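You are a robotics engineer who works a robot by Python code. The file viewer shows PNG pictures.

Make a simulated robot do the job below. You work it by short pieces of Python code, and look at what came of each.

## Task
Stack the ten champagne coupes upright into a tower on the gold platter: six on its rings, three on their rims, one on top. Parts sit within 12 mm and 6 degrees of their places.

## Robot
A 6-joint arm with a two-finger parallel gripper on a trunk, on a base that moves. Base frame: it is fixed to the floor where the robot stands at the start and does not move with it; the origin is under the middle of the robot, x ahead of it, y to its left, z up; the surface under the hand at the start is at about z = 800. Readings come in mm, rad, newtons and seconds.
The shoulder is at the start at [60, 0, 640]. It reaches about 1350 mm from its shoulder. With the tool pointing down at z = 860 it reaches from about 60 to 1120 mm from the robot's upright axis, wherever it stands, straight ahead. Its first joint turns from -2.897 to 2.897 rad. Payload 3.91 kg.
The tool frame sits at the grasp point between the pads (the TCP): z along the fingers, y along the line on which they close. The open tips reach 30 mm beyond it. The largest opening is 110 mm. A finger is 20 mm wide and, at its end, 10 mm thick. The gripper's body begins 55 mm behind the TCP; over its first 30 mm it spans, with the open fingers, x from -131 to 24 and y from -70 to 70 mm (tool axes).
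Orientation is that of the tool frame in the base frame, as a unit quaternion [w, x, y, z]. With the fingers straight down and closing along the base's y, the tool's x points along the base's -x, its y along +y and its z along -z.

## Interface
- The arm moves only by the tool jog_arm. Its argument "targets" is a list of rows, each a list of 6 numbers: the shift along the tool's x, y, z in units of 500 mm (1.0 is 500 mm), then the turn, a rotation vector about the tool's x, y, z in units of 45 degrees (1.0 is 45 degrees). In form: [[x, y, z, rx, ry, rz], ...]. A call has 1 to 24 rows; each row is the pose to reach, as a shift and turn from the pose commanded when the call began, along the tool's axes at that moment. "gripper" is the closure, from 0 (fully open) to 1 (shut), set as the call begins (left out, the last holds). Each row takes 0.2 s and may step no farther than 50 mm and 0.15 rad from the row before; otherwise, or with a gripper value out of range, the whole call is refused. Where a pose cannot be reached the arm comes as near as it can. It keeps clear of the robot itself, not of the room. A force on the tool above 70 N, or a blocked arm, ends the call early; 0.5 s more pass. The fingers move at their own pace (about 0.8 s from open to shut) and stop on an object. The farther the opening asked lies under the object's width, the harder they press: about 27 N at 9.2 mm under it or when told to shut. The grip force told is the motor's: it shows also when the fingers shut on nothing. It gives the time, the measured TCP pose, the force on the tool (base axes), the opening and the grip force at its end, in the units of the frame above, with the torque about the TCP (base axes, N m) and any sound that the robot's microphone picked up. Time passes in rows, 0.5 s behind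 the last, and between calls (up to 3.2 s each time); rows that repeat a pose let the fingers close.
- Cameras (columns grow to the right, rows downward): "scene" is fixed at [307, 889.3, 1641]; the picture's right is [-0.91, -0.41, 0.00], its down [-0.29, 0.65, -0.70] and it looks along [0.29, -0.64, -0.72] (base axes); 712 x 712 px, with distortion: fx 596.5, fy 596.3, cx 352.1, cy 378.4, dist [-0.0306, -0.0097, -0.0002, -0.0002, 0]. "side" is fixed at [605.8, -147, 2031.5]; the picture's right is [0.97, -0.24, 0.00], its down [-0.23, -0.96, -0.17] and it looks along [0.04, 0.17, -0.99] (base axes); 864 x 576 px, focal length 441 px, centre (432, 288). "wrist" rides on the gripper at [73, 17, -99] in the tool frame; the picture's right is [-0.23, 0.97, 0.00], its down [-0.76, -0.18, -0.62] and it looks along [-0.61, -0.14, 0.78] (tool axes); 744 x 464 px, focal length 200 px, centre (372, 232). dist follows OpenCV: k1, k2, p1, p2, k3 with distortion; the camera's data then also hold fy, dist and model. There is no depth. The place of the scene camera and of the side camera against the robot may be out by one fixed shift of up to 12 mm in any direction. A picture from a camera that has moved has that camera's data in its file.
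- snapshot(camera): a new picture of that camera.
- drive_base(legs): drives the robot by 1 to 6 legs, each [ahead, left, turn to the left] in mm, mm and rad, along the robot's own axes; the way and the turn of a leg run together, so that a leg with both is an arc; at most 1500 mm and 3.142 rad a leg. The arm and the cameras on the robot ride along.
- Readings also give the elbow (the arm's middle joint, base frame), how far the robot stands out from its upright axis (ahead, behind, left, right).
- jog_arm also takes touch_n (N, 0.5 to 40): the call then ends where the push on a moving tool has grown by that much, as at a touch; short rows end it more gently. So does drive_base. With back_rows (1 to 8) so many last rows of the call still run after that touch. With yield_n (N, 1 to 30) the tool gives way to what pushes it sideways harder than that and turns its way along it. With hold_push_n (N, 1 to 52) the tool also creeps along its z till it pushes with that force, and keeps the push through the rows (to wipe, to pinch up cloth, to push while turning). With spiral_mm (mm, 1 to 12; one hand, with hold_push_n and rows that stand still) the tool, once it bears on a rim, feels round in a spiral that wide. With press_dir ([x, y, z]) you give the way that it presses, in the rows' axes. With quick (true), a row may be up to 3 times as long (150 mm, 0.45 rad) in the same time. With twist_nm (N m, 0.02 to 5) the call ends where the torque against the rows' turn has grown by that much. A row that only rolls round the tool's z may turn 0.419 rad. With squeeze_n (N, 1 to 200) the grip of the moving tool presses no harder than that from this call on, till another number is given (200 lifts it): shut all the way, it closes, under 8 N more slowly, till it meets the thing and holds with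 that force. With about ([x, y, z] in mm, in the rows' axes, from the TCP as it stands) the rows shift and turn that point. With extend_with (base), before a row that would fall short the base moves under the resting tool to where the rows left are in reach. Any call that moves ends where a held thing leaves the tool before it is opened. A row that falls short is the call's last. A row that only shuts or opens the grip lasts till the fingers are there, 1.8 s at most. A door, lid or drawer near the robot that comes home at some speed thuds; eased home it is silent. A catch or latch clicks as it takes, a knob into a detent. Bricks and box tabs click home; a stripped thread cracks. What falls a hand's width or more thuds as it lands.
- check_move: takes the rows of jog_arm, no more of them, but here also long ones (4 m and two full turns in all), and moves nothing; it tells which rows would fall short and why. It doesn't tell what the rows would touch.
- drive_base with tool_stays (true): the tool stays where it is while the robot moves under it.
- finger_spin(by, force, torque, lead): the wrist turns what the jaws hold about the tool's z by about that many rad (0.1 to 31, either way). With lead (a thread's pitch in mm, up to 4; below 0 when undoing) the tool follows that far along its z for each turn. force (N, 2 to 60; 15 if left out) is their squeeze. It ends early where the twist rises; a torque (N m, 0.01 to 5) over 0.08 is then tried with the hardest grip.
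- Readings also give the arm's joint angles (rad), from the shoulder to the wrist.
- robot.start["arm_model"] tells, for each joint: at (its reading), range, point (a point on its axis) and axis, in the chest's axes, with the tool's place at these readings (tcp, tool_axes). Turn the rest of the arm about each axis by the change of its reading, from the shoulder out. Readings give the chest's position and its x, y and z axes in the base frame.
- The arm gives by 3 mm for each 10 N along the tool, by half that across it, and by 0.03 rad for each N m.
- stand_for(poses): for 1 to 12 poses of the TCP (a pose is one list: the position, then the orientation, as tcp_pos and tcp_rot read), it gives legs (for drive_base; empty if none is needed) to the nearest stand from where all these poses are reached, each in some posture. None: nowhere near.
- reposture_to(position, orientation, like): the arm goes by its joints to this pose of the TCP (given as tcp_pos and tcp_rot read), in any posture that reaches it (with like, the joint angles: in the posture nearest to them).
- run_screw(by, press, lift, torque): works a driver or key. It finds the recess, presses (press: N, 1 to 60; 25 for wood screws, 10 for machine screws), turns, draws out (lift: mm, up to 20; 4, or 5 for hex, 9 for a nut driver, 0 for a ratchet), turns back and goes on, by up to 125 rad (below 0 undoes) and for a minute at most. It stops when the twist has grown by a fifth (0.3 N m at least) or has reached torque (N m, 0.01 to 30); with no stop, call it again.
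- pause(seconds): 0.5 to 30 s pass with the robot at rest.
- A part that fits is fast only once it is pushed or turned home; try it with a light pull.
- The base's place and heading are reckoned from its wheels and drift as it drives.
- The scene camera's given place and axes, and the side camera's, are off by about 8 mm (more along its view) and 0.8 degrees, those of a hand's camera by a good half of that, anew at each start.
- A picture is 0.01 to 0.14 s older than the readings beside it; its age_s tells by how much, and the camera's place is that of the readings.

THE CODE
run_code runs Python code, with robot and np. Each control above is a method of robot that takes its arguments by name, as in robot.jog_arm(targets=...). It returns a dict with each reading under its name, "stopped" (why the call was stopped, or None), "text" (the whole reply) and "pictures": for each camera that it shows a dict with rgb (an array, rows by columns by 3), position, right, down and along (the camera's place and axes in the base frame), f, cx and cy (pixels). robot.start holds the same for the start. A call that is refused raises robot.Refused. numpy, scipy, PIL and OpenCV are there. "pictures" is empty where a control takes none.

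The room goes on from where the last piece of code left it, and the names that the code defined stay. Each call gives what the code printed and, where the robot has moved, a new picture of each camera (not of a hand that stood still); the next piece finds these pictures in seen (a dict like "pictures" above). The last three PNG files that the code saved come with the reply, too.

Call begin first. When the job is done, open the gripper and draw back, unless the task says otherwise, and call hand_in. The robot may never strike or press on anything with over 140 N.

Request:
begin()

```text
The code runs in /workdir/runs/start0.
time: 0.0
tcp_pos: [670.6, -188.2, 1079.3]
tcp_rot: [-0.001, 0.0, 1.0, 0.0]
wrist_force: [0.6, 0.8, -0.7]
ft_torque: [0.0, 0.01, 0.02]
opening: 110.0
gripper_force: 0.0
joint angles: [0.3, 0.073, 0.0, 1.473, 0.0, 1.593, -0.3]
elbow: [141.6, -25.5, 1224.0]
robot x, y, heading: [1.4, -2.8, 0.0]
stands out: [804.0, 305.0, 305.0, 305.0]
chest position: [61.6, -1.3, 639.1]
chest axes: [[1.0, 0.0, -0.0033], [0.0, 1.0, 0.0007], [0.0033, -0.0007, 1.0]]
at 0 s; pictures: scene, wrist, side
```

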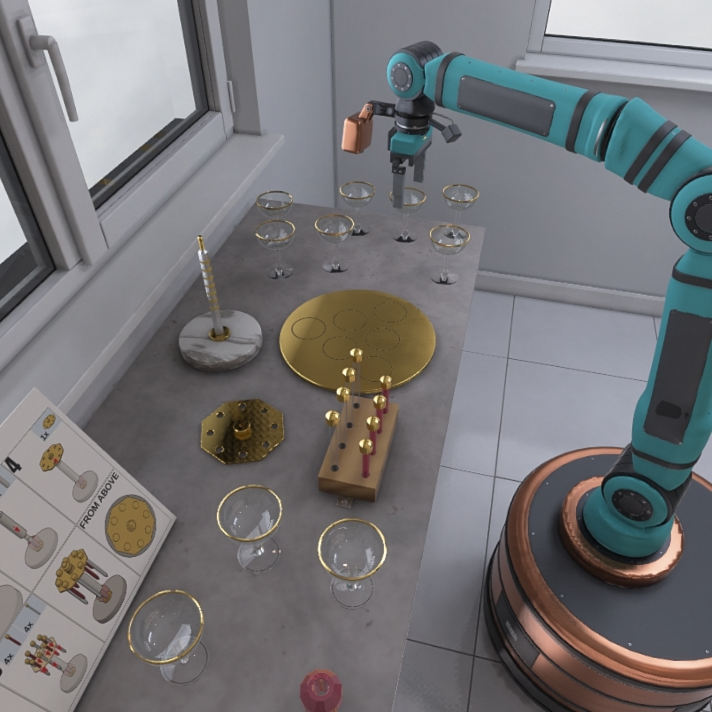

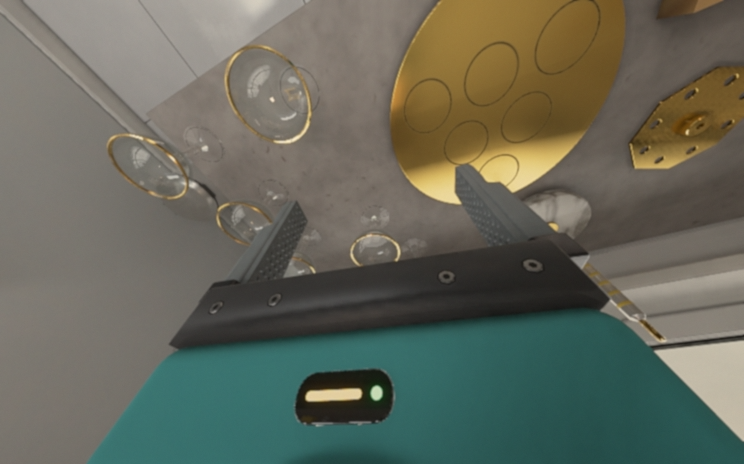

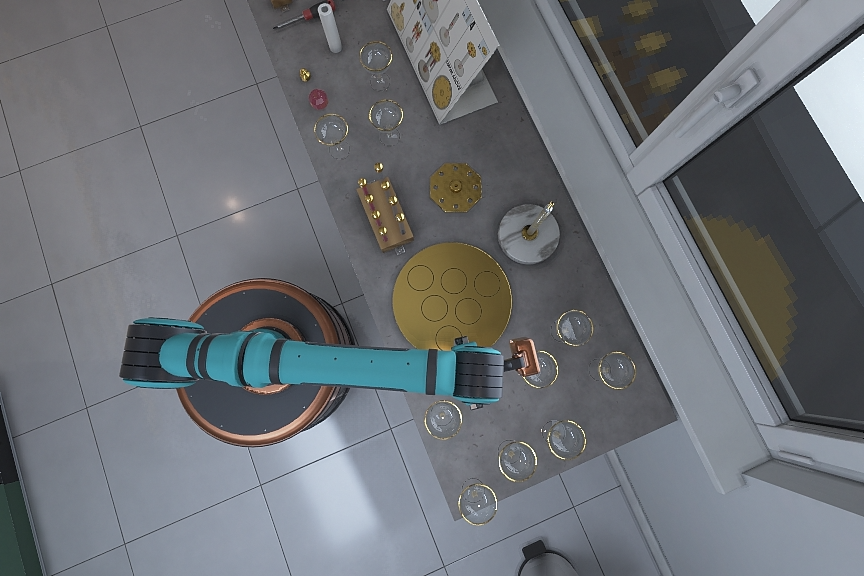

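```python
import numpy as np, cv2, json
from PIL import Image
s=robot.start
for k,v in s.items():
    if k not in('pictures',): print(k, v)
for c,p in s['pictures'].items():
    print(c,{k:(v if k!='rgb' else v.shape) for k,v in p.items()})
def crop(p,x0,y0,x1,y1,sc,name):
    im=p['rgb'] if isinstance(p,dict) else p
    im=cv2.resize(np.ascontiguousarray(im[y0:y1,x0:x1]),None,fx=sc,fy=sc,interpolation=cv2.INTER_CUBIC)
    Image.fromarray(im).save(name)
P=s['pictures']
crop(P['scene'],230,160,500,420,4,'a.png')
crop(P['side'],380,220,660,540,4,'b.png')
crop(P['scene'],100,460,420,712,4,'c.png')
```

```text
stopped None
text time: 0.0
tcp_pos: [670.6, -188.2, 1079.3]
tcp_rot: [-0.001, 0.0, 1.0, 0.0]
wrist_force: [0.6, 0.8, -0.7]
ft_torque: [0.0, 0.01, 0.02]
opening: 110.0
gripper_force: 0.0
joint angles: [0.3, 0.073, 0.0, 1.473, 0.0, 1.593, -0.3]
elbow: [141.6, -25.5, 1224.0]
robot x, y, heading: [1.4, -2.8, 0.0]
stands out: [804.0, 305.0, 305.0, 305.0]
chest position: [61.6, -1.3, 639.1]
chest axes: [[1.0, 0.0, -0.0033], [0.0, 1.0, 0.0007], [0.0033, -0.0007, 1.0]]
time 0.0
tcp_pos [670.6, -188.2, 1079.3]
tcp_rot [-0.001, 0.0, 1.0, 0.0]
wrist_force [0.6, 0.8, -0.7]
ft_torque [0.0, 0.01, 0.02]
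opening 110.0
gripper_force 0.0
joint angles [0.3, 0.073, 0.0, 1.473, 0.0, 1.593, -0.3]
elbow [141.6, -25.5, 1224.0]
robot x, y, heading [1.4, -2.8, 0.0]
stands out [804.0, 305.0, 305.0, 305.0]
chest position [61.6, -1.3, 639.1]
chest axes [[1.0, 0.0, -0.0033], [0.0, 1.0, 0.0007], [0.0033, -0.0007, 1.0]]
arm_model {'at': [0.2995, 0.07243, 0.0, 1.47253, 0.00052, 1.59418, -0.2995], 'range': [[-2.86234, 2.86234], [-1.46608, 2.05949], [0.0, 0.0], [0.03491, 2.56563], [-2.86234, 2.86234], [-2.00713, 2.00713], [-3.00197, 3.00197]], 'point': [[-1.6, 0.4, -149.3], [-2.1, 0.5, 0.7], [9.6, -3.2, 178.1], [81.1, -25.4, 588.9], [247.0, -76.6, 640.2], [602.4, -186.4, 651.0], [602.8, -186.4, 581.0]], 'axis': [[0.0033, -0.0007, -1.0], [0.295, 0.9555, 0.0003], [0.0, 0.0, 0.0], [0.295, 0.9555, 0.0003], [0.9551, -0.2949, 0.029], [0.295, 0.9555, 0.0009], [0.0056, -0.0008, -1.0]], 'slides': [False, False, False, False, False, False, False], 'tcp': [603.6, -186.5, 446.0], 'tool_axes': [[-1.0, 0.0, -0.0056], [0.0, 1.0, -0.0008], [0.0056, -0.0008, -1.0]]}
scene {'position': array([ 307. ,  889.3, 1641. ]), 'right': array([-0.9129, -0.4082,  0.    ]), 'down': array([-0.292 ,  0.653 , -0.6988]), 'along': array([ 0.2852, -0.6379, -0.7153]), 'f': 596.5, 'cx': 352.1, 'cy': 378.4, 'fy': 596.3, 'dist': array([-0.0306, -0.0097, -0.0002, -0.0002,  0.    ]), 'model': 'radial', 'age_s': 0.06, 'rgb': (712, 712, 3)}
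wrist {'position': array([ 595.8, -171.1, 1179.8]), 'right': array([2.263e-01, 9.741e-01, 1.000e-04]), 'down': array([ 0.7626, -0.1773,  0.6221]), 'along': array([ 0.606 , -0.1407, -0.7829]), 'f': 200.4, 'cx': 372.0, 'cy': 232.0, 'age_s': 0.048, 'rgb': (464, 744, 3)}
side {'position': array([ 605.8, -147. , 2031.5]), 'right': array([ 0.9715, -0.2369,  0.    ]), 'down': array([-0.2334, -0.9572, -0.1713]), 'along': array([ 0.0406,  0.1664, -0.9852]), 'f': 441.2, 'cx': 432.0, 'cy': 288.0, 'age_s': 0.071, 'rgb': (576, 864, 3)}
at 0 s; pictures: a.png, b.png, c.png
```

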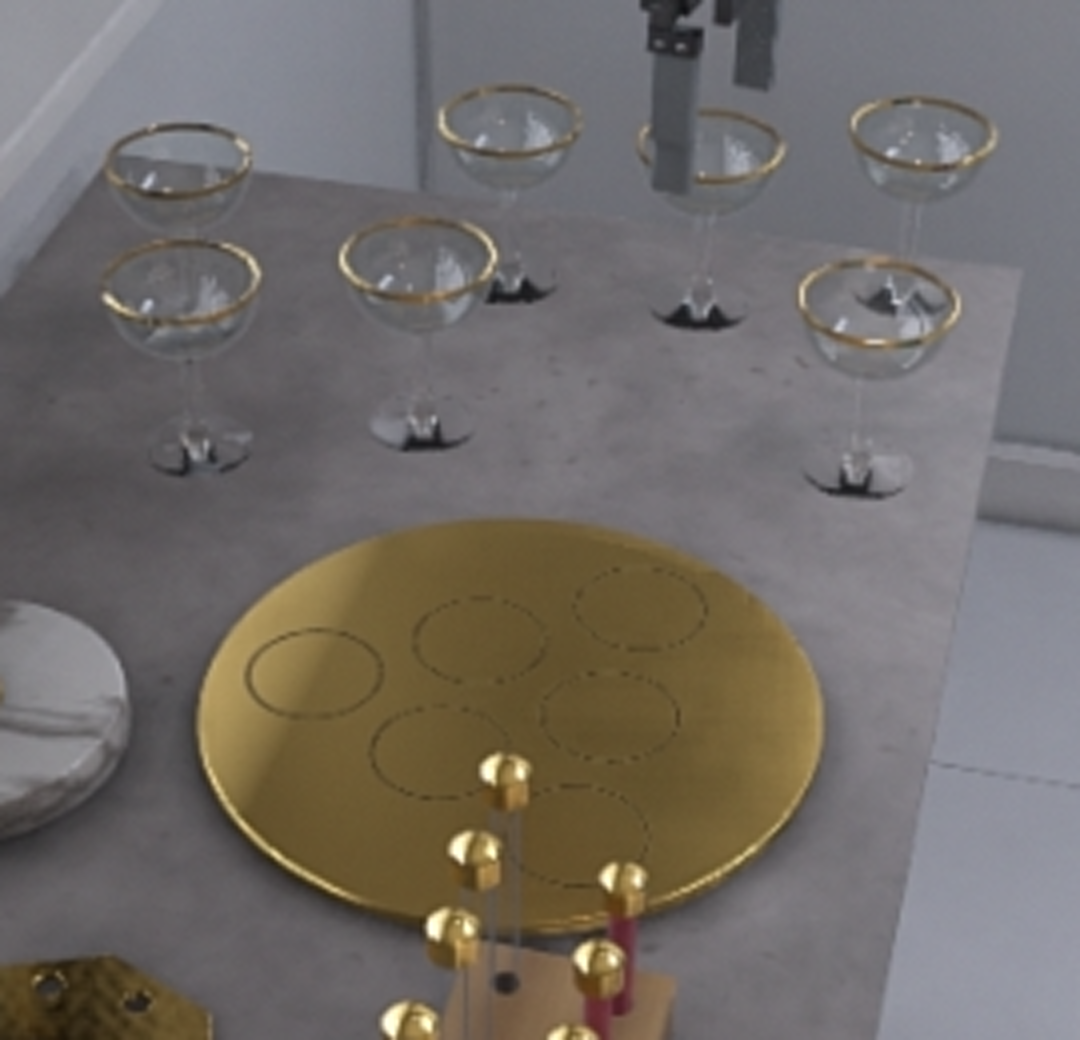

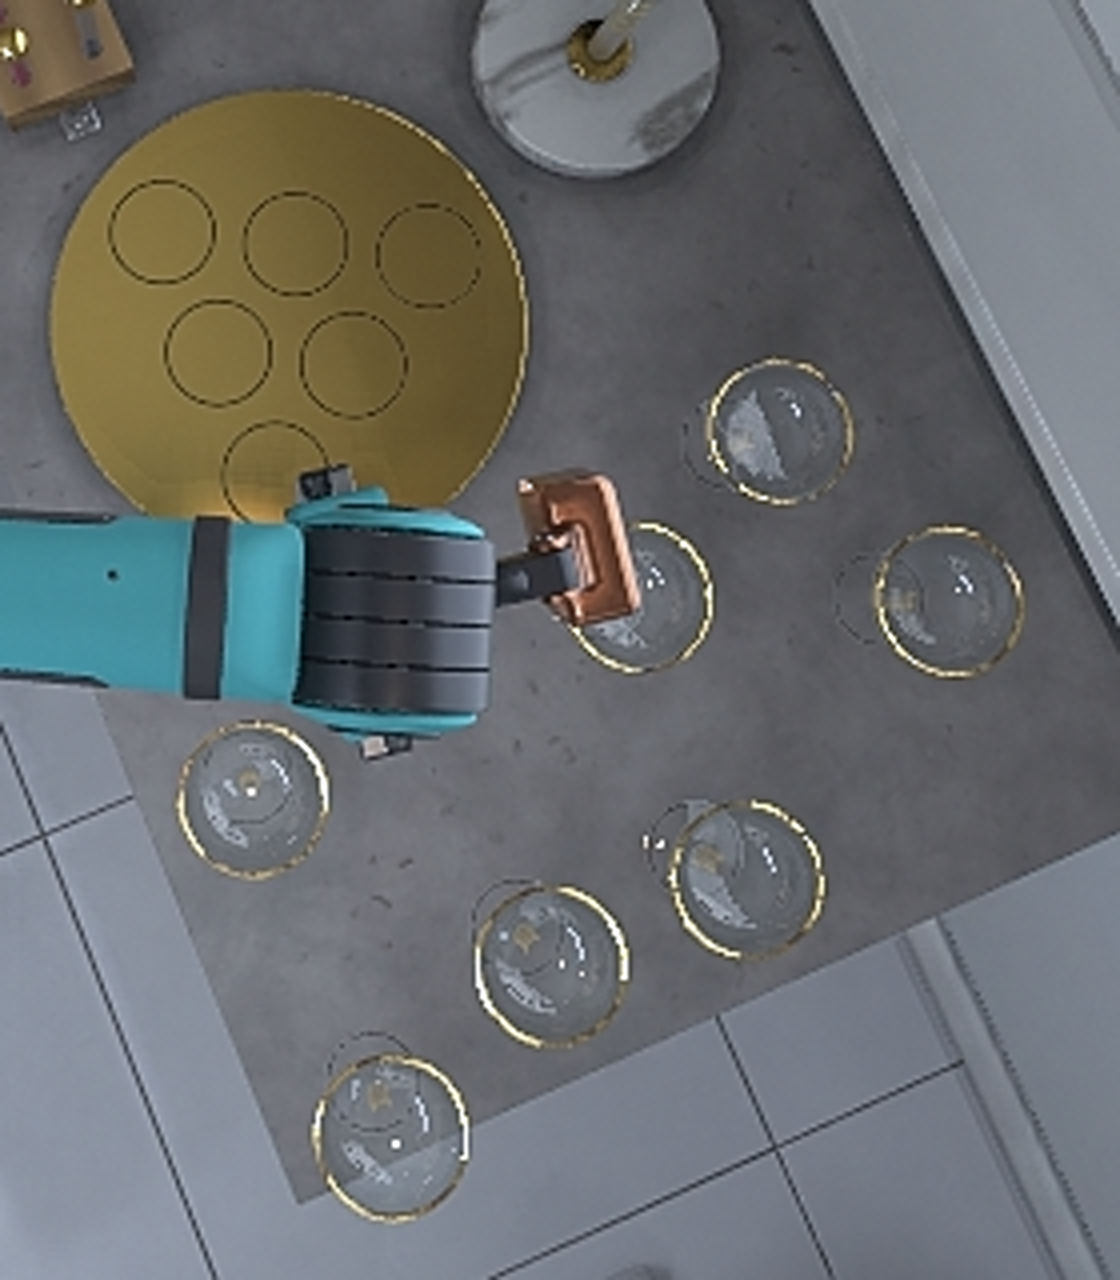

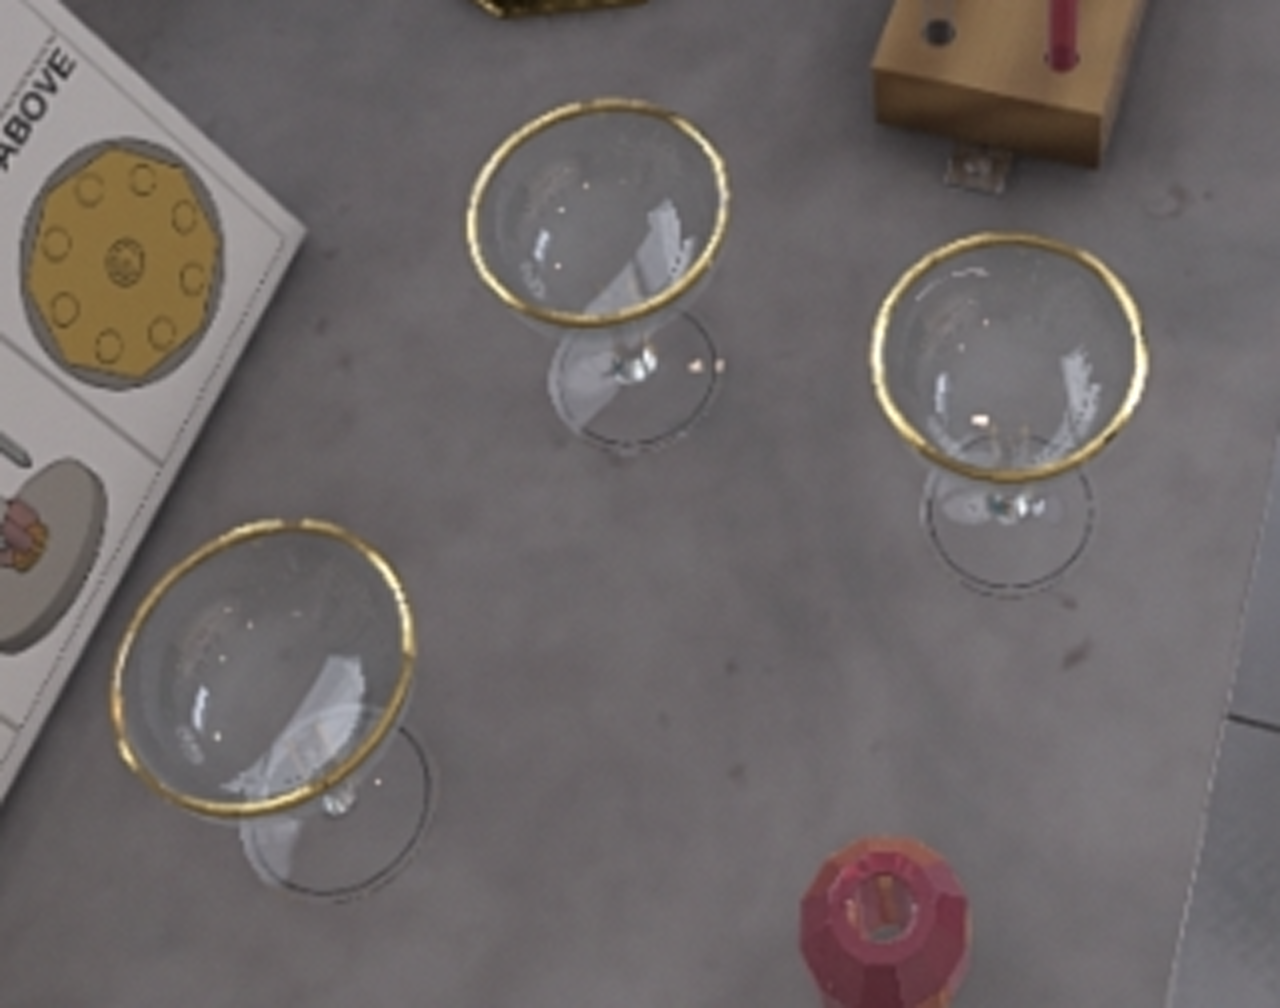

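```python
from scipy.spatial.transform import Rotation as Rot
from scipy.optimize import least_squares
np.set_printoptions(precision=2,suppress=True,linewidth=160)
def camR(p): 
    R=np.array([p['right'],p['down'],p['along']],float)
    u,_,vt=np.linalg.svd(R); return u@vt
def proj(p,X):
    X=np.atleast_2d(X).astype(float)
    c=(X-p['position'])@camR(p).T
    x=c[:,0]/c[:,2];y=c[:,1]/c[:,2]
    if 'dist' in p and p['dist'] is not None:
        k1,k2,p1,p2,k3=p['dist'];r2=x*x+y*y;d=1+k1*r2+k2*r2**2+k3*r2**3
        x,y=x*d+2*p1*x*y+p2*(r2+2*x*x),y*d+p1*(r2+2*y*y)+2*p2*x*y
    return np.c_[p['f']*x+p['cx'],p.get('fy',p['f'])*y+p['cy']]
def ray(p,uv):
    uv=np.atleast_2d(uv).astype(float)
    K=np.array([[p['f'],0,p['cx']],[0,p.get('fy',p['f']),p['cy']],[0,0,1]])
    d=np.array(p['dist'],float) if 'dist' in p else np.zeros(5)
    n=cv2.undistortPoints(uv.reshape(-1,1,2),K,d).reshape(-1,2)
    r=np.c_[n,np.ones(len(n))]@camR(p)
    return r/np.linalg.norm(r,axis=1,keepdims=True)
def onz(p,uv,z):
    r=ray(p,uv);t=(z-p['position'][2])/r[:,2]
    return p['position']+r*t[:,None]
def tri(obs):
    A=np.zeros((3,3));b=np.zeros(3)
    for p,uv in obs:
        r=ray(p,uv)[0];M=np.eye(3)-np.outer(r,r);A+=M;b+=M@p['position']
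    X=np.linalg.solve(A,b)
    return X,[np.round(proj(p,X)[0]-uv,1) for p,uv in obs]
sc,sd,wr=P['scene'],P['side'],P['wrist']
A=lambda x,y:(230+x/4-.375,160+y/4-.375)
B=lambda x,y:(380+x/4-.375,220+y/4-.375)
C=lambda x,y:(100+x/4-.375,460+y/4-.375)
G={'A':(A(879,302),B(254,799)),'B':(A(923,133),B(392,1137)),'C':(A(712,146),B(552,966)),'D':(A(510,121),B(748,879)),'E':(A(419,259),B(637,597)),'F':(A(181,281),B(781,431)),'G':(A(179,160),B(949,601)),
'H':(C(1009,357),(331,129)),'I':(C(598,212),(386,115)),'J':(C(263,667),(376,56))}
for k,(a,b) in G.items(): print(k,*tri([(sc,a),(sd,b)]))
Rg={'r0':(A(641,607),B(275,474)),'r1':(A(481,640),B(353,365)),'r2':(A(315,673),B(429,256)),'r3':(A(610,716),B(218,353)),'r4':(A(441,752),B(296,244)),'r5':(A(578,835),B(162,232))}
for k,(a,b) in Rg.items(): print(k,*tri([(sc,a),(sd,b)]))
print(onz(sd,[B(178,799),B(330,799)],930), onz(sd,[B(165,353),B(272,353)],805))
print('feet',onz(sc,[C(922,512),C(1098,512),C(1009,512),A(858,470),A(421,424),A(200,450)],802))
print('table corner',tri([(sc,A(1020,268)),(sd,B(301,1203))]))
```

```text
A [ 594.74 -285.37  894.33] [array([-2.8, -0.2]), array([-2.3,  1.3])]
B [ 629.84 -497.49  887.88] [array([-1.9, -0.1]), array([-1.7,  1. ])]
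C [ 748.68 -426.03  888.18] [array([-2.7, -0.3]), array([-2.4,  1.4])]
D [ 880.09 -405.93  887.11] [array([-2.9, -0.6]), array([-2.6,  1.6])]
E [ 859.23 -223.98  892.14] [array([-3.4, -0.7]), array([-2.7,  1.7])]
F [ 976.86 -145.48  893.17] [array([-4. , -1.1]), array([-3.1,  2.1])]
G [1050.66 -274.05  889.28] [array([-3.6, -1.1]), array([-3.1,  2. ])]
H [477.55 534.07 913.83] [array([-7.8, -1.2]), array([-3.3,  1.9])]
I [633.71 539.97 909.9 ] [array([-7.4, -1.4]), array([-3. ,  2.4])]
J [645.5  722.43 910.53] [array([-9.5, -1.6]), array([-3.1,  2.9])]
r0 [660.28 -89.   794.66] [array([-3.4, -0.4]), array([-2.3,  1.4])]
r1 [731.65 -28.21 793.4 ] [array([-3.8, -0.6]), array([-2.5,  1.6])]
r2 [803.09  34.02 793.97] [array([-4.1, -0.9]), array([-2.7,  1.8])]
r3 [641.79   2.86 795.1 ] [array([-3.6, -0.5]), array([-2.3,  1.4])]
r4 [713.2   64.98 795.26] [array([-4.2, -0.7]), array([-2.6,  1.7])]
r5 [622.61  95.85 798.28] [array([-4.2, -0.6]), array([-2.6,  1.5])]
[[ 556.64 -268.58  930.  ]
 [ 645.59 -290.27  930.  ]] [[612.69  12.67 805.  ]
 [685.45  -5.07 805.  ]]
feet [[ 495.55  546.6   802.  ]
 [ 436.55  520.23  802.  ]
 [ 466.39  533.55  802.  ]
 [ 579.64 -253.03  802.  ]
 [ 834.97 -189.63  802.  ]
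 [ 943.96 -111.89  802.  ]]
table corner (array([ 563.98, -557.92,  772.59]), [array([-1.7, -0. ]), array([-1.5,  0.9])])
at 0 s; pictures: none, as the robot has not moved
```

```python
import time, pickle
def q2R(q): return Rot.from_quat([q[1],q[2],q[3],q[0]]).as_matrix()
def R2q(R):
    q=Rot.from_matrix(R).as_quat(); return [q[3],q[0],q[1],q[2]]
R0=np.diag([-1.,1,-1])
def Ryaw(deg): return Rot.from_euler('z',deg,degrees=True).as_matrix()@R0
def yaw_of(R): return np.degrees(np.arctan2(-R[1,0],-R[0,0]))
ST={'r':robot.start}
def pose(r=None):
    r=r or ST['r']; return np.array(r['tcp_pos'],float),q2R(r['tcp_rot'])
def rel(p0,Ra,p,R):
    return list(Ra.T@(p-p0)/500)+list(Rot.from_matrix(Ra.T@R).as_rotvec()/(np.pi/4))
def brief(r):
    p,R=pose(r)
    tilt=np.degrees(R[:2,2])
    snd=[l for l in r['text'].split('\n') if 'sound' in l.lower() or 'heard' in l.lower()]
    print('t',r['time'],'p',p,'yaw %.1f'%yaw_of(R),'tilt',tilt,'F',r['wrist_force'],'open',r['opening'],'gf',r['gripper_force'],'stop',r['stopped'],snd)
def go(p=None,yaw=None,R=None,v=30,w=0.11,hold=1,quiet=False,**kw):
    # smooth straight move; v = top mm per row
    p0,Ra=pose()
    p=p0 if p is None else np.array(p,float)
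    if R is None: R=Ryaw(yaw if yaw is not None else yaw_of(Ra))
    rv=Rot.from_matrix(Ra.T@R).as_rotvec()
    d=np.linalg.norm(p-p0);a=np.linalg.norm(rv)
    n0=max(d/v,a/w,1e-6)
    ramp=min(3,max(1,int(np.ceil(n0))))
    n=max(int(np.ceil(n0+ramp-1)),1)
    wts=np.array([min(i+1,n-i,ramp) for i in range(n)],float); s=np.cumsum(wts)/wts.sum()
    way=[(p0+(p-p0)*t,Ra@Rot.from_rotvec(rv*t).as_matrix()) for t in s]+[(p,R)]*hold
    if len(way)>24:
        k=int(np.ceil(len(way)/22))
        for j in range(1,k+1):
            r=go(p0+(p-p0)*j/k,R=Ra@Rot.from_rotvec(rv*j/k).as_matrix(),v=v,w=w,hold=hold if j==k else 0,quiet=quiet or j<k,**kw)
            if r['stopped']: brief(r);break
        return r
    r=robot.jog_arm(targets=[rel(p0,Ra,a_,b_) for a_,b_ in way],**kw)
    ST['r']=r
    if not quiet: brief(r)
    return r
VIEWS=[]
def keep(r=None,tag=''):
    r=r or ST['r']
    p,R=pose(r)
    pics=r['pictures']
    if 'wrist' not in pics: pics=dict(pics);pics.update(robot.snapshot(camera='wrist')['pictures'])
    VIEWS.append(dict(p=p,R=R,pics=pics,tag=tag,q=r['joint angles']))
    w=pics['wrist']
    print('view',len(VIEWS)-1,'cam in tool',R.T@(w['position']-p), list(pics))
    return VIEWS[-1]
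keep(robot.start,'start')
p0,Ra=pose()
for t in ([1050,-274,905],[1050,-274,960],[977,-145,1000],[645,722,1050]):
    print(t,robot.check_move(targets=[rel(p0,Ra,np.array(t,float),R0)])['text'])
r=go([670,-40,1079],0);keep()
print(r['text'])
```

```text
view 0 cam in tool [  75.     17.1  -100.35] ['scene', 'wrist', 'side']
[1050, -274, 905] every row is in reach
[1050, -274, 960] would fall short: row 1 (row 1: joint 5 at its end (1 is at the shoulder); short by 12.0 mm and 0.0 rad; no clear posture reaches the last pose from here; it does with the base 200.0 mm ahead and 0.0 to the left; it does with the tool turned by [0.0, -0.524, 0.0] rad about the base axes; with extend_with the robot looks for a place from which the rows are in reach)
[977, -145, 1000] every row is in reach
[645, 722, 1050] every row is in reach
t 2.7 p [ 669.   -39.8 1080.8] yaw -0.0 tilt [-0.11  0.  ] F [0.7, -0.8, -0.3] open 110.0 gf 0.1 stop None []
view 1 cam in tool [  73.6    17.2  -100.15] ['wrist']
time: 2.7
tcp_pos: [669.0, -39.8, 1080.8]
tcp_rot: [-0.001, 0.0, 1.0, 0.0]
wrist_force: [0.7, -0.8, -0.3]
ft_torque: [0.02, 0.01, 0.01]
opening: 110.0
gripper_force: 0.1
joint angles: [0.065, 0.024, 0.0, 1.527, 0.0, 1.59, -0.065]
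elbow: [120.8, -7.9, 1231.2]
joints allow a turn about the tool's z of: [2.967, -2.793]
robot x, y, heading: [1.4, -2.8, 0.0]
stands out: [802.0, 305.0, 305.0, 305.0]
chest position: [61.5, -0.9, 639.1]
chest axes: [[1.0, 0.0, -0.0031], [0.0, 1.0, 0.0001], [0.0031, -0.0001, 1.0]]
at 3 s; pictures: scene, wrist, side
```

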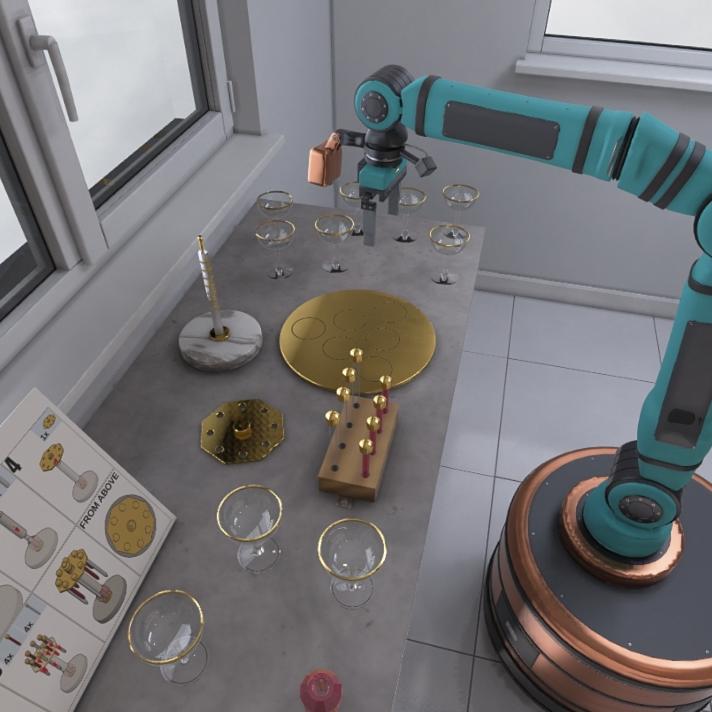

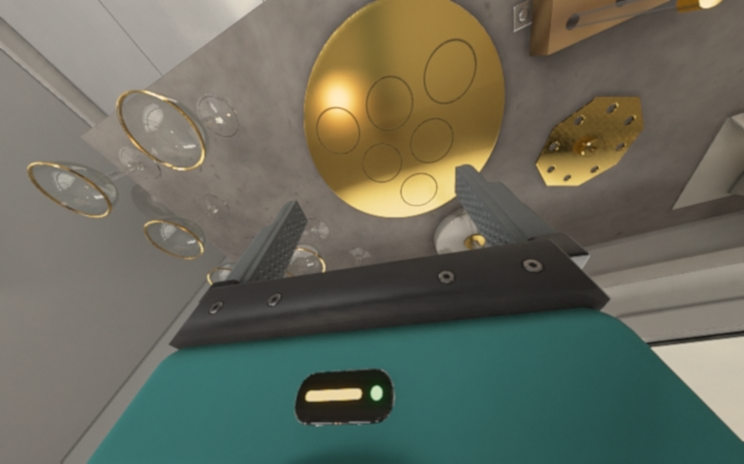

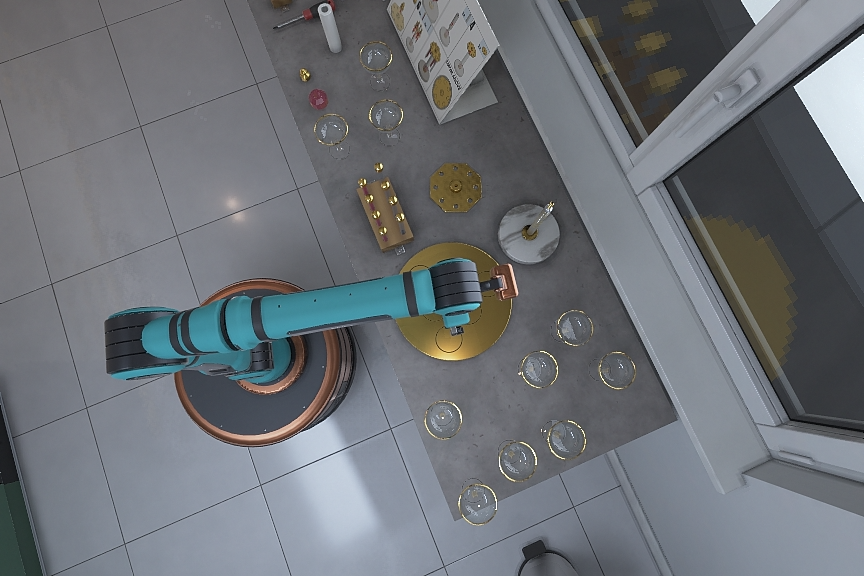

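```python
print('rod top',tri([(sc,(199,237)),(sd,(552,204))]))
print('rod foot',tri([(sc,(219,332)),(sd,(530,232))]))
print('pin',tri([(sc,(356,353)),(sd,(406,231))]), tri([(sc,(385,380)),(sd,(383,231))]))
print('card corner',tri([(sc,(176,517)),(sd,(440,123))]),tri([(sc,(35,388)),(sd,(499,46))]))
print('sill',tri([(sc,(284,135)),(sd,(724,492))]))
for v in VIEWS: print(v['p'],v['pics']['wrist']['position'],np.round(camR(v['pics']['wrist'])@v['R'],4).tolist())
```

```text
rod top (array([ 957.97,  142.32, 1046.15]), [array([-5. , -1.8]), array([-3.2,  2.7])])
rod foot (array([956.49, 145.02, 817.37]), [array([-4.7, -1.3]), array([-2.9,  2.2])])
pin (array([615.29, 198.3 , 931.03]), [array([-3.5, -0.6]), array([-2. ,  1.3])]) (array([554.27, 219.13, 909.15]), [array([-5. , -0.7]), array([-2.8,  1.6])])
card corner (array([788.69, 542.4 , 798.01]), [array([-8. , -1.7]), array([-3.3,  2.9])]) (array([ 941.65,  561.6 , 1055.94]), [array([-8.4, -2.7]), array([-3.,  4.])])
sill (array([1209.78, -612.16,  893.78]), [array([-3.5, -1.2]), array([-4.1,  2.2])])
[ 670.6 -188.2 1079.3] [ 595.8 -171.1 1179.8] [[-0.2263, 0.9741, -0.0006], [-0.7613, -0.1773, -0.6236], [-0.6076, -0.1407, 0.7817]]
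[ 669.   -39.8 1080.8] [ 595.6  -22.6 1181.1] [[-0.2268, 0.974, -0.0006], [-0.7618, -0.1777, -0.6229], [-0.6068, -0.1408, 0.7823]]
at 3 s; pictures: none, as the robot has not moved
```

```python
for p,y in [([720,0,1000],0),([720,0,920],0),([700,-20,960],-60),([690,-20,1000],-120),([700,-10,1000],-30),([700,-20,980],60)]:
    r=go(p,y,hold=2)
    if r['stopped']: break
    keep(tag='platter')
def sheet(idx,name,cam='wrist',cols=2):
    ims=[VIEWS[i]['pics'][cam]['rgb'] for i in idx]
    while len(ims)%cols: ims.append(ims[0]*0)
    Image.fromarray(np.vstack([np.hstack(ims[i:i+cols]) for i in range(0,len(ims),cols)])).save(name)
sheet(range(2,8),'a.png')
```

```text
t 4.4 p [ 719.9   -0.2 1001. ] yaw -0.0 tilt [-0.11  0.  ] F [-0.5, 0.1, 0.5] open 110.0 gf 0.1 stop None []
view 2 cam in tool [ 72.9   17.1  -99.15] ['wrist']
t 5.9 p [719.9   0.1 919.4] yaw -0.0 tilt [0.23 0.23] F [0.4, -0.4, 0.2] open 110.0 gf 0.1 stop None []
view 3 cam in tool [ 75.21  16.79 -98.54] ['wrist']
t 8.8 p [699.7 -20.1 960.6] yaw -60.1 tilt [0.06 0.1 ] F [0.2, 0.3, 1.1] open 110.0 gf 0.1 stop None []
view 4 cam in tool [ 74.07  16.17 -98.1 ] ['wrist']
t 11.9 p [690.4 -18.8 999.6] yaw -119.7 tilt [-0.08 -0.31] F [0.2, -0.4, 0.4] open 110.0 gf 0.0 stop None []
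view 5 cam in tool [  73.43   17.54 -100.18] ['wrist']
t 15.8 p [ 701.9   -9.9 1000.1] yaw -30.0 tilt [0.31 0.27] F [0.4, -0.5, 0.9] open 110.0 gf 0.0 stop None []
view 6 cam in tool [ 74.4   17.5  -99.05] ['wrist']
t 19.7 p [698.9 -21.8 980.1] yaw 60.0 tilt [-0.34 -0.33] F [0.5, -0.3, 1.5] open 110.0 gf 0.0 stop None []
view 7 cam in tool [ 73.9   18.06 -99.38] ['wrist']
at 20 s; pictures: scene, wrist, side, a.png
```

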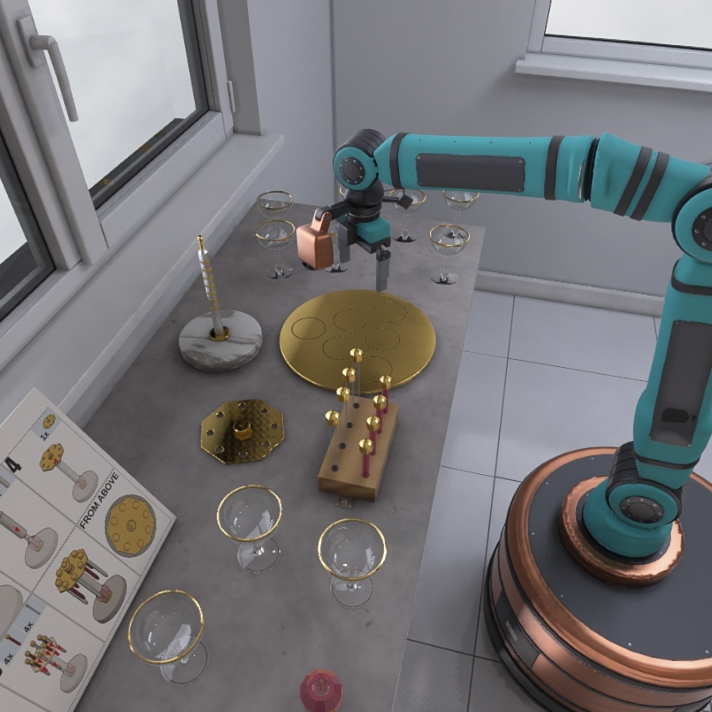

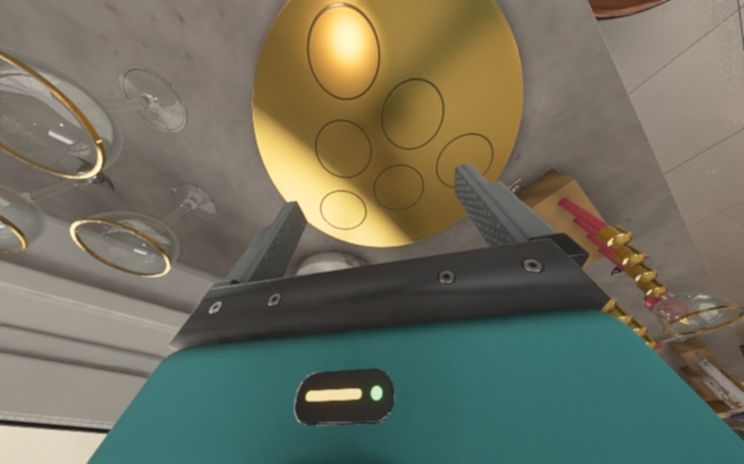

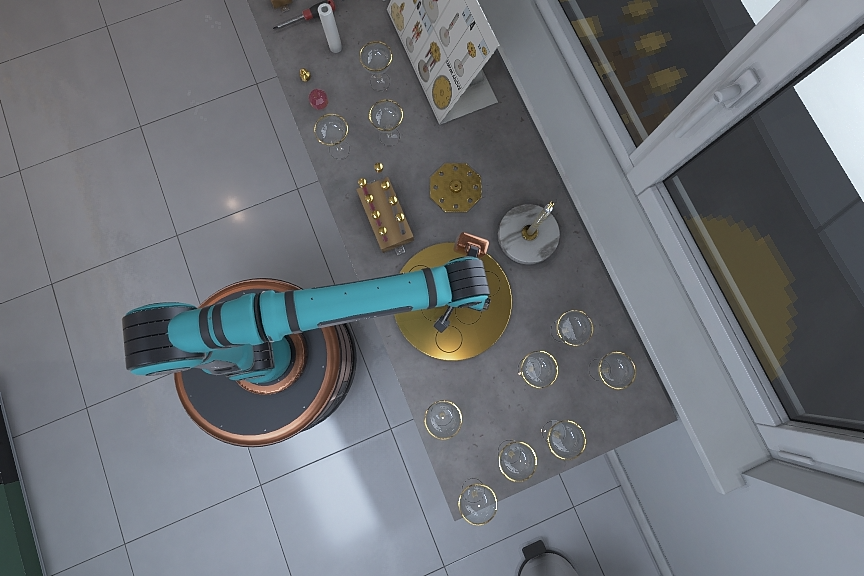

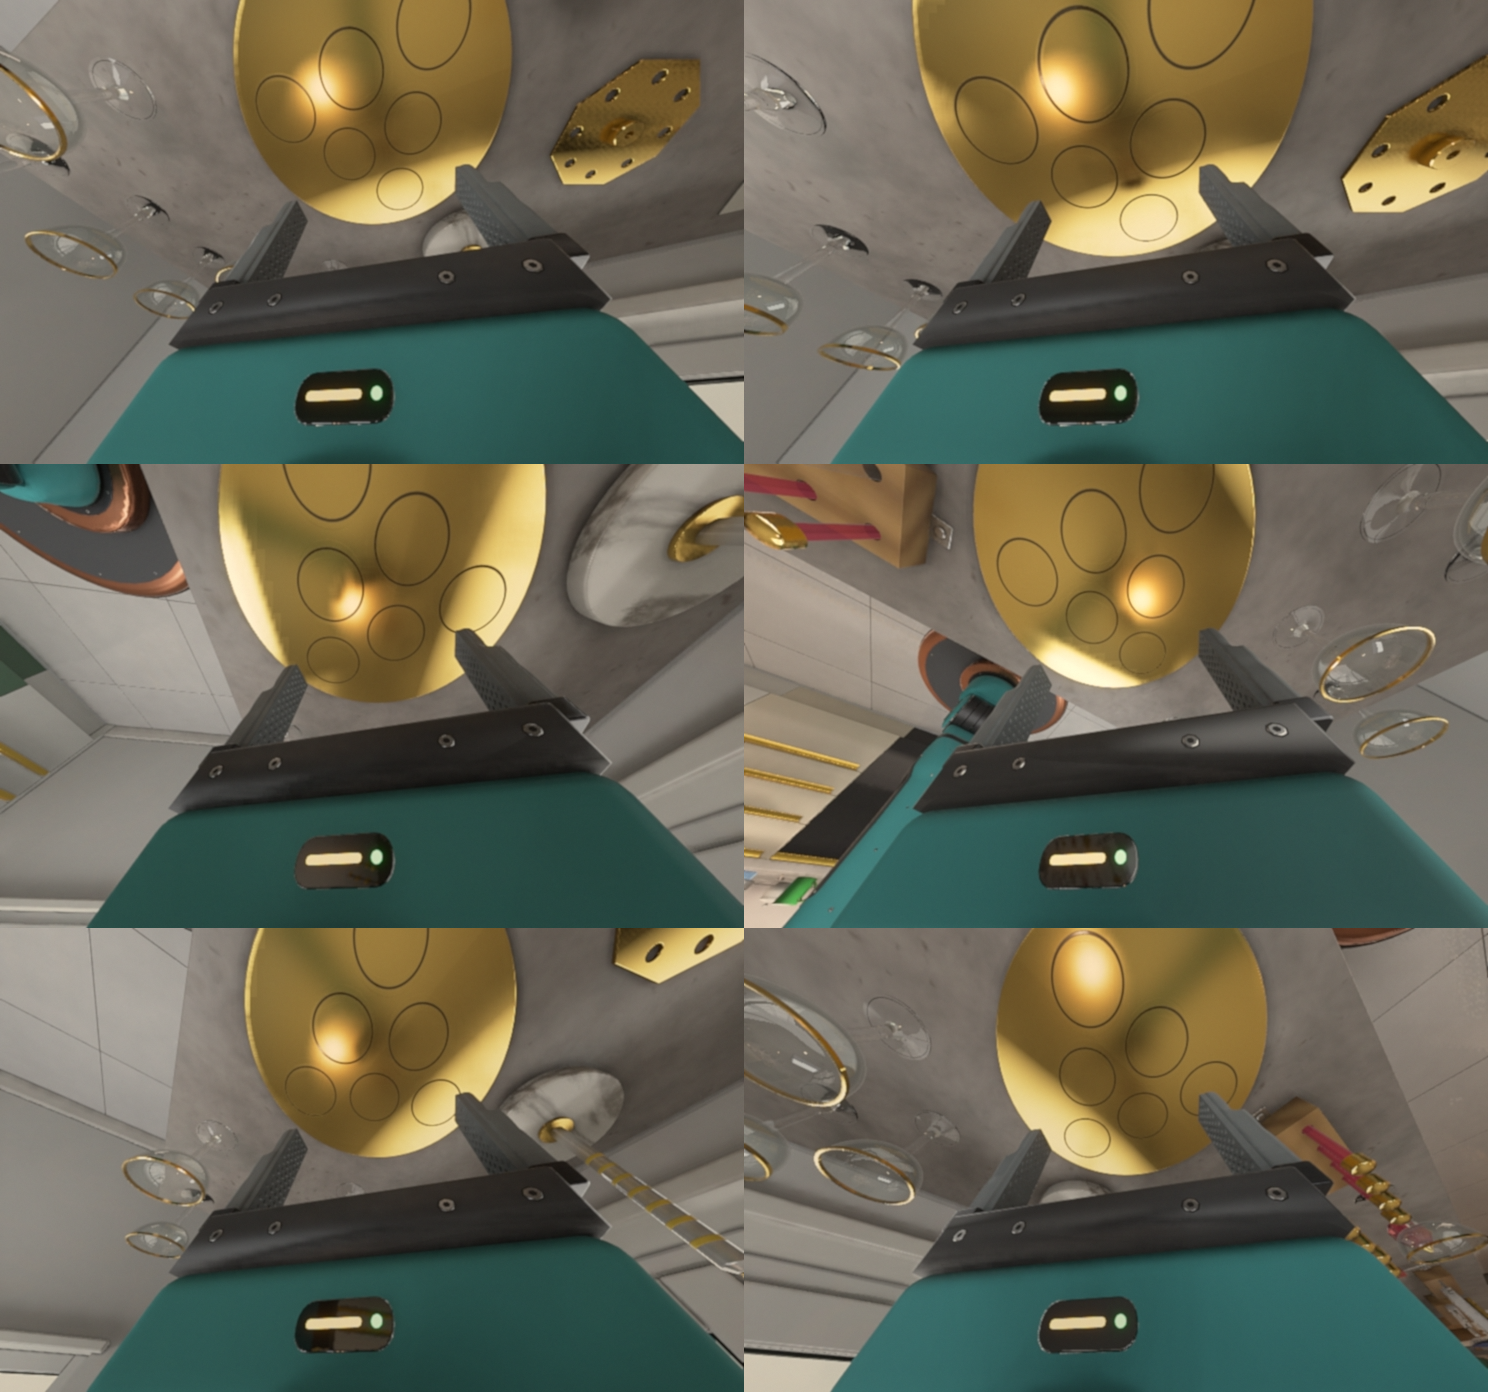

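```python
n0=len(VIEWS)
for p,y in [([700,-20,1030],0),([620,-280,1030],-20),([680,-440,1030],-20),([840,-400,1020],-20),([900,-230,1020],-20),([930,-200,1010],-100),([780,-330,1080],-100)]:
    r=go(p,y,hold=2)
    if r['stopped']: break
    if p[1]<-100: keep(tag='right')
sheet(range(n0,len(VIEWS)),'a.png')
```

```text
t 22.6 p [ 700.4  -18.8 1030.4] yaw -0.1 tilt [ 0.11 -0.  ] F [0.3, 0.5, -0.4] open 110.0 gf 0.2 stop None []
t 25.7 p [ 620.2 -279.3 1029.6] yaw -19.7 tilt [ 0.23 -0.04] F [-0.7, -0.9, 0.7] open 110.0 gf 0.2 stop None []
view 8 cam in tool [ 74.63  15.59 -99.88] ['wrist']
t 28.3 p [ 676.2 -441.9 1029.7] yaw -20.1 tilt [-0.43  0.19] F [0.3, -1.0, -0.4] open 110.0 gf 0.2 stop None []
view 9 cam in tool [ 72.93  17.8  -97.79] ['wrist']
t 30.4 p [ 841.5 -400.4 1020.7] yaw -20.1 tilt [ 0.09 -0.13] F [0.0, 0.3, -0.1] open 110.0 gf 0.1 stop None []
view 10 cam in tool [ 74.25  17.89 -99.2 ] ['wrist']
t 32.7 p [ 900.2 -229.1 1020.7] yaw -20.1 tilt [ 0.21 -0.15] F [0.3, -0.2, 0.4] open 110.0 gf 0.1 stop None []
view 11 cam in tool [ 73.32  16.81 -98.84] ['wrist']
t 36.2 p [ 929.8 -198.9 1009.6] yaw -99.8 tilt [0.2  0.47] F [1.1, 0.5, -0.1] open 110.0 gf 0.0 stop None []
view 12 cam in tool [ 71.58  17.1  -98.85] ['wrist']
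t 39.2 p [ 781.2 -331.2 1081.6] yaw -100.0 tilt [-0.32  0.03] F [0.1, 0.0, -0.4] open 110.0 gf 0.0 stop None []
view 13 cam in tool [ 72.34  15.54 -99.52] ['wrist']
at 39 s; pictures: scene, wrist, side, a.png
```

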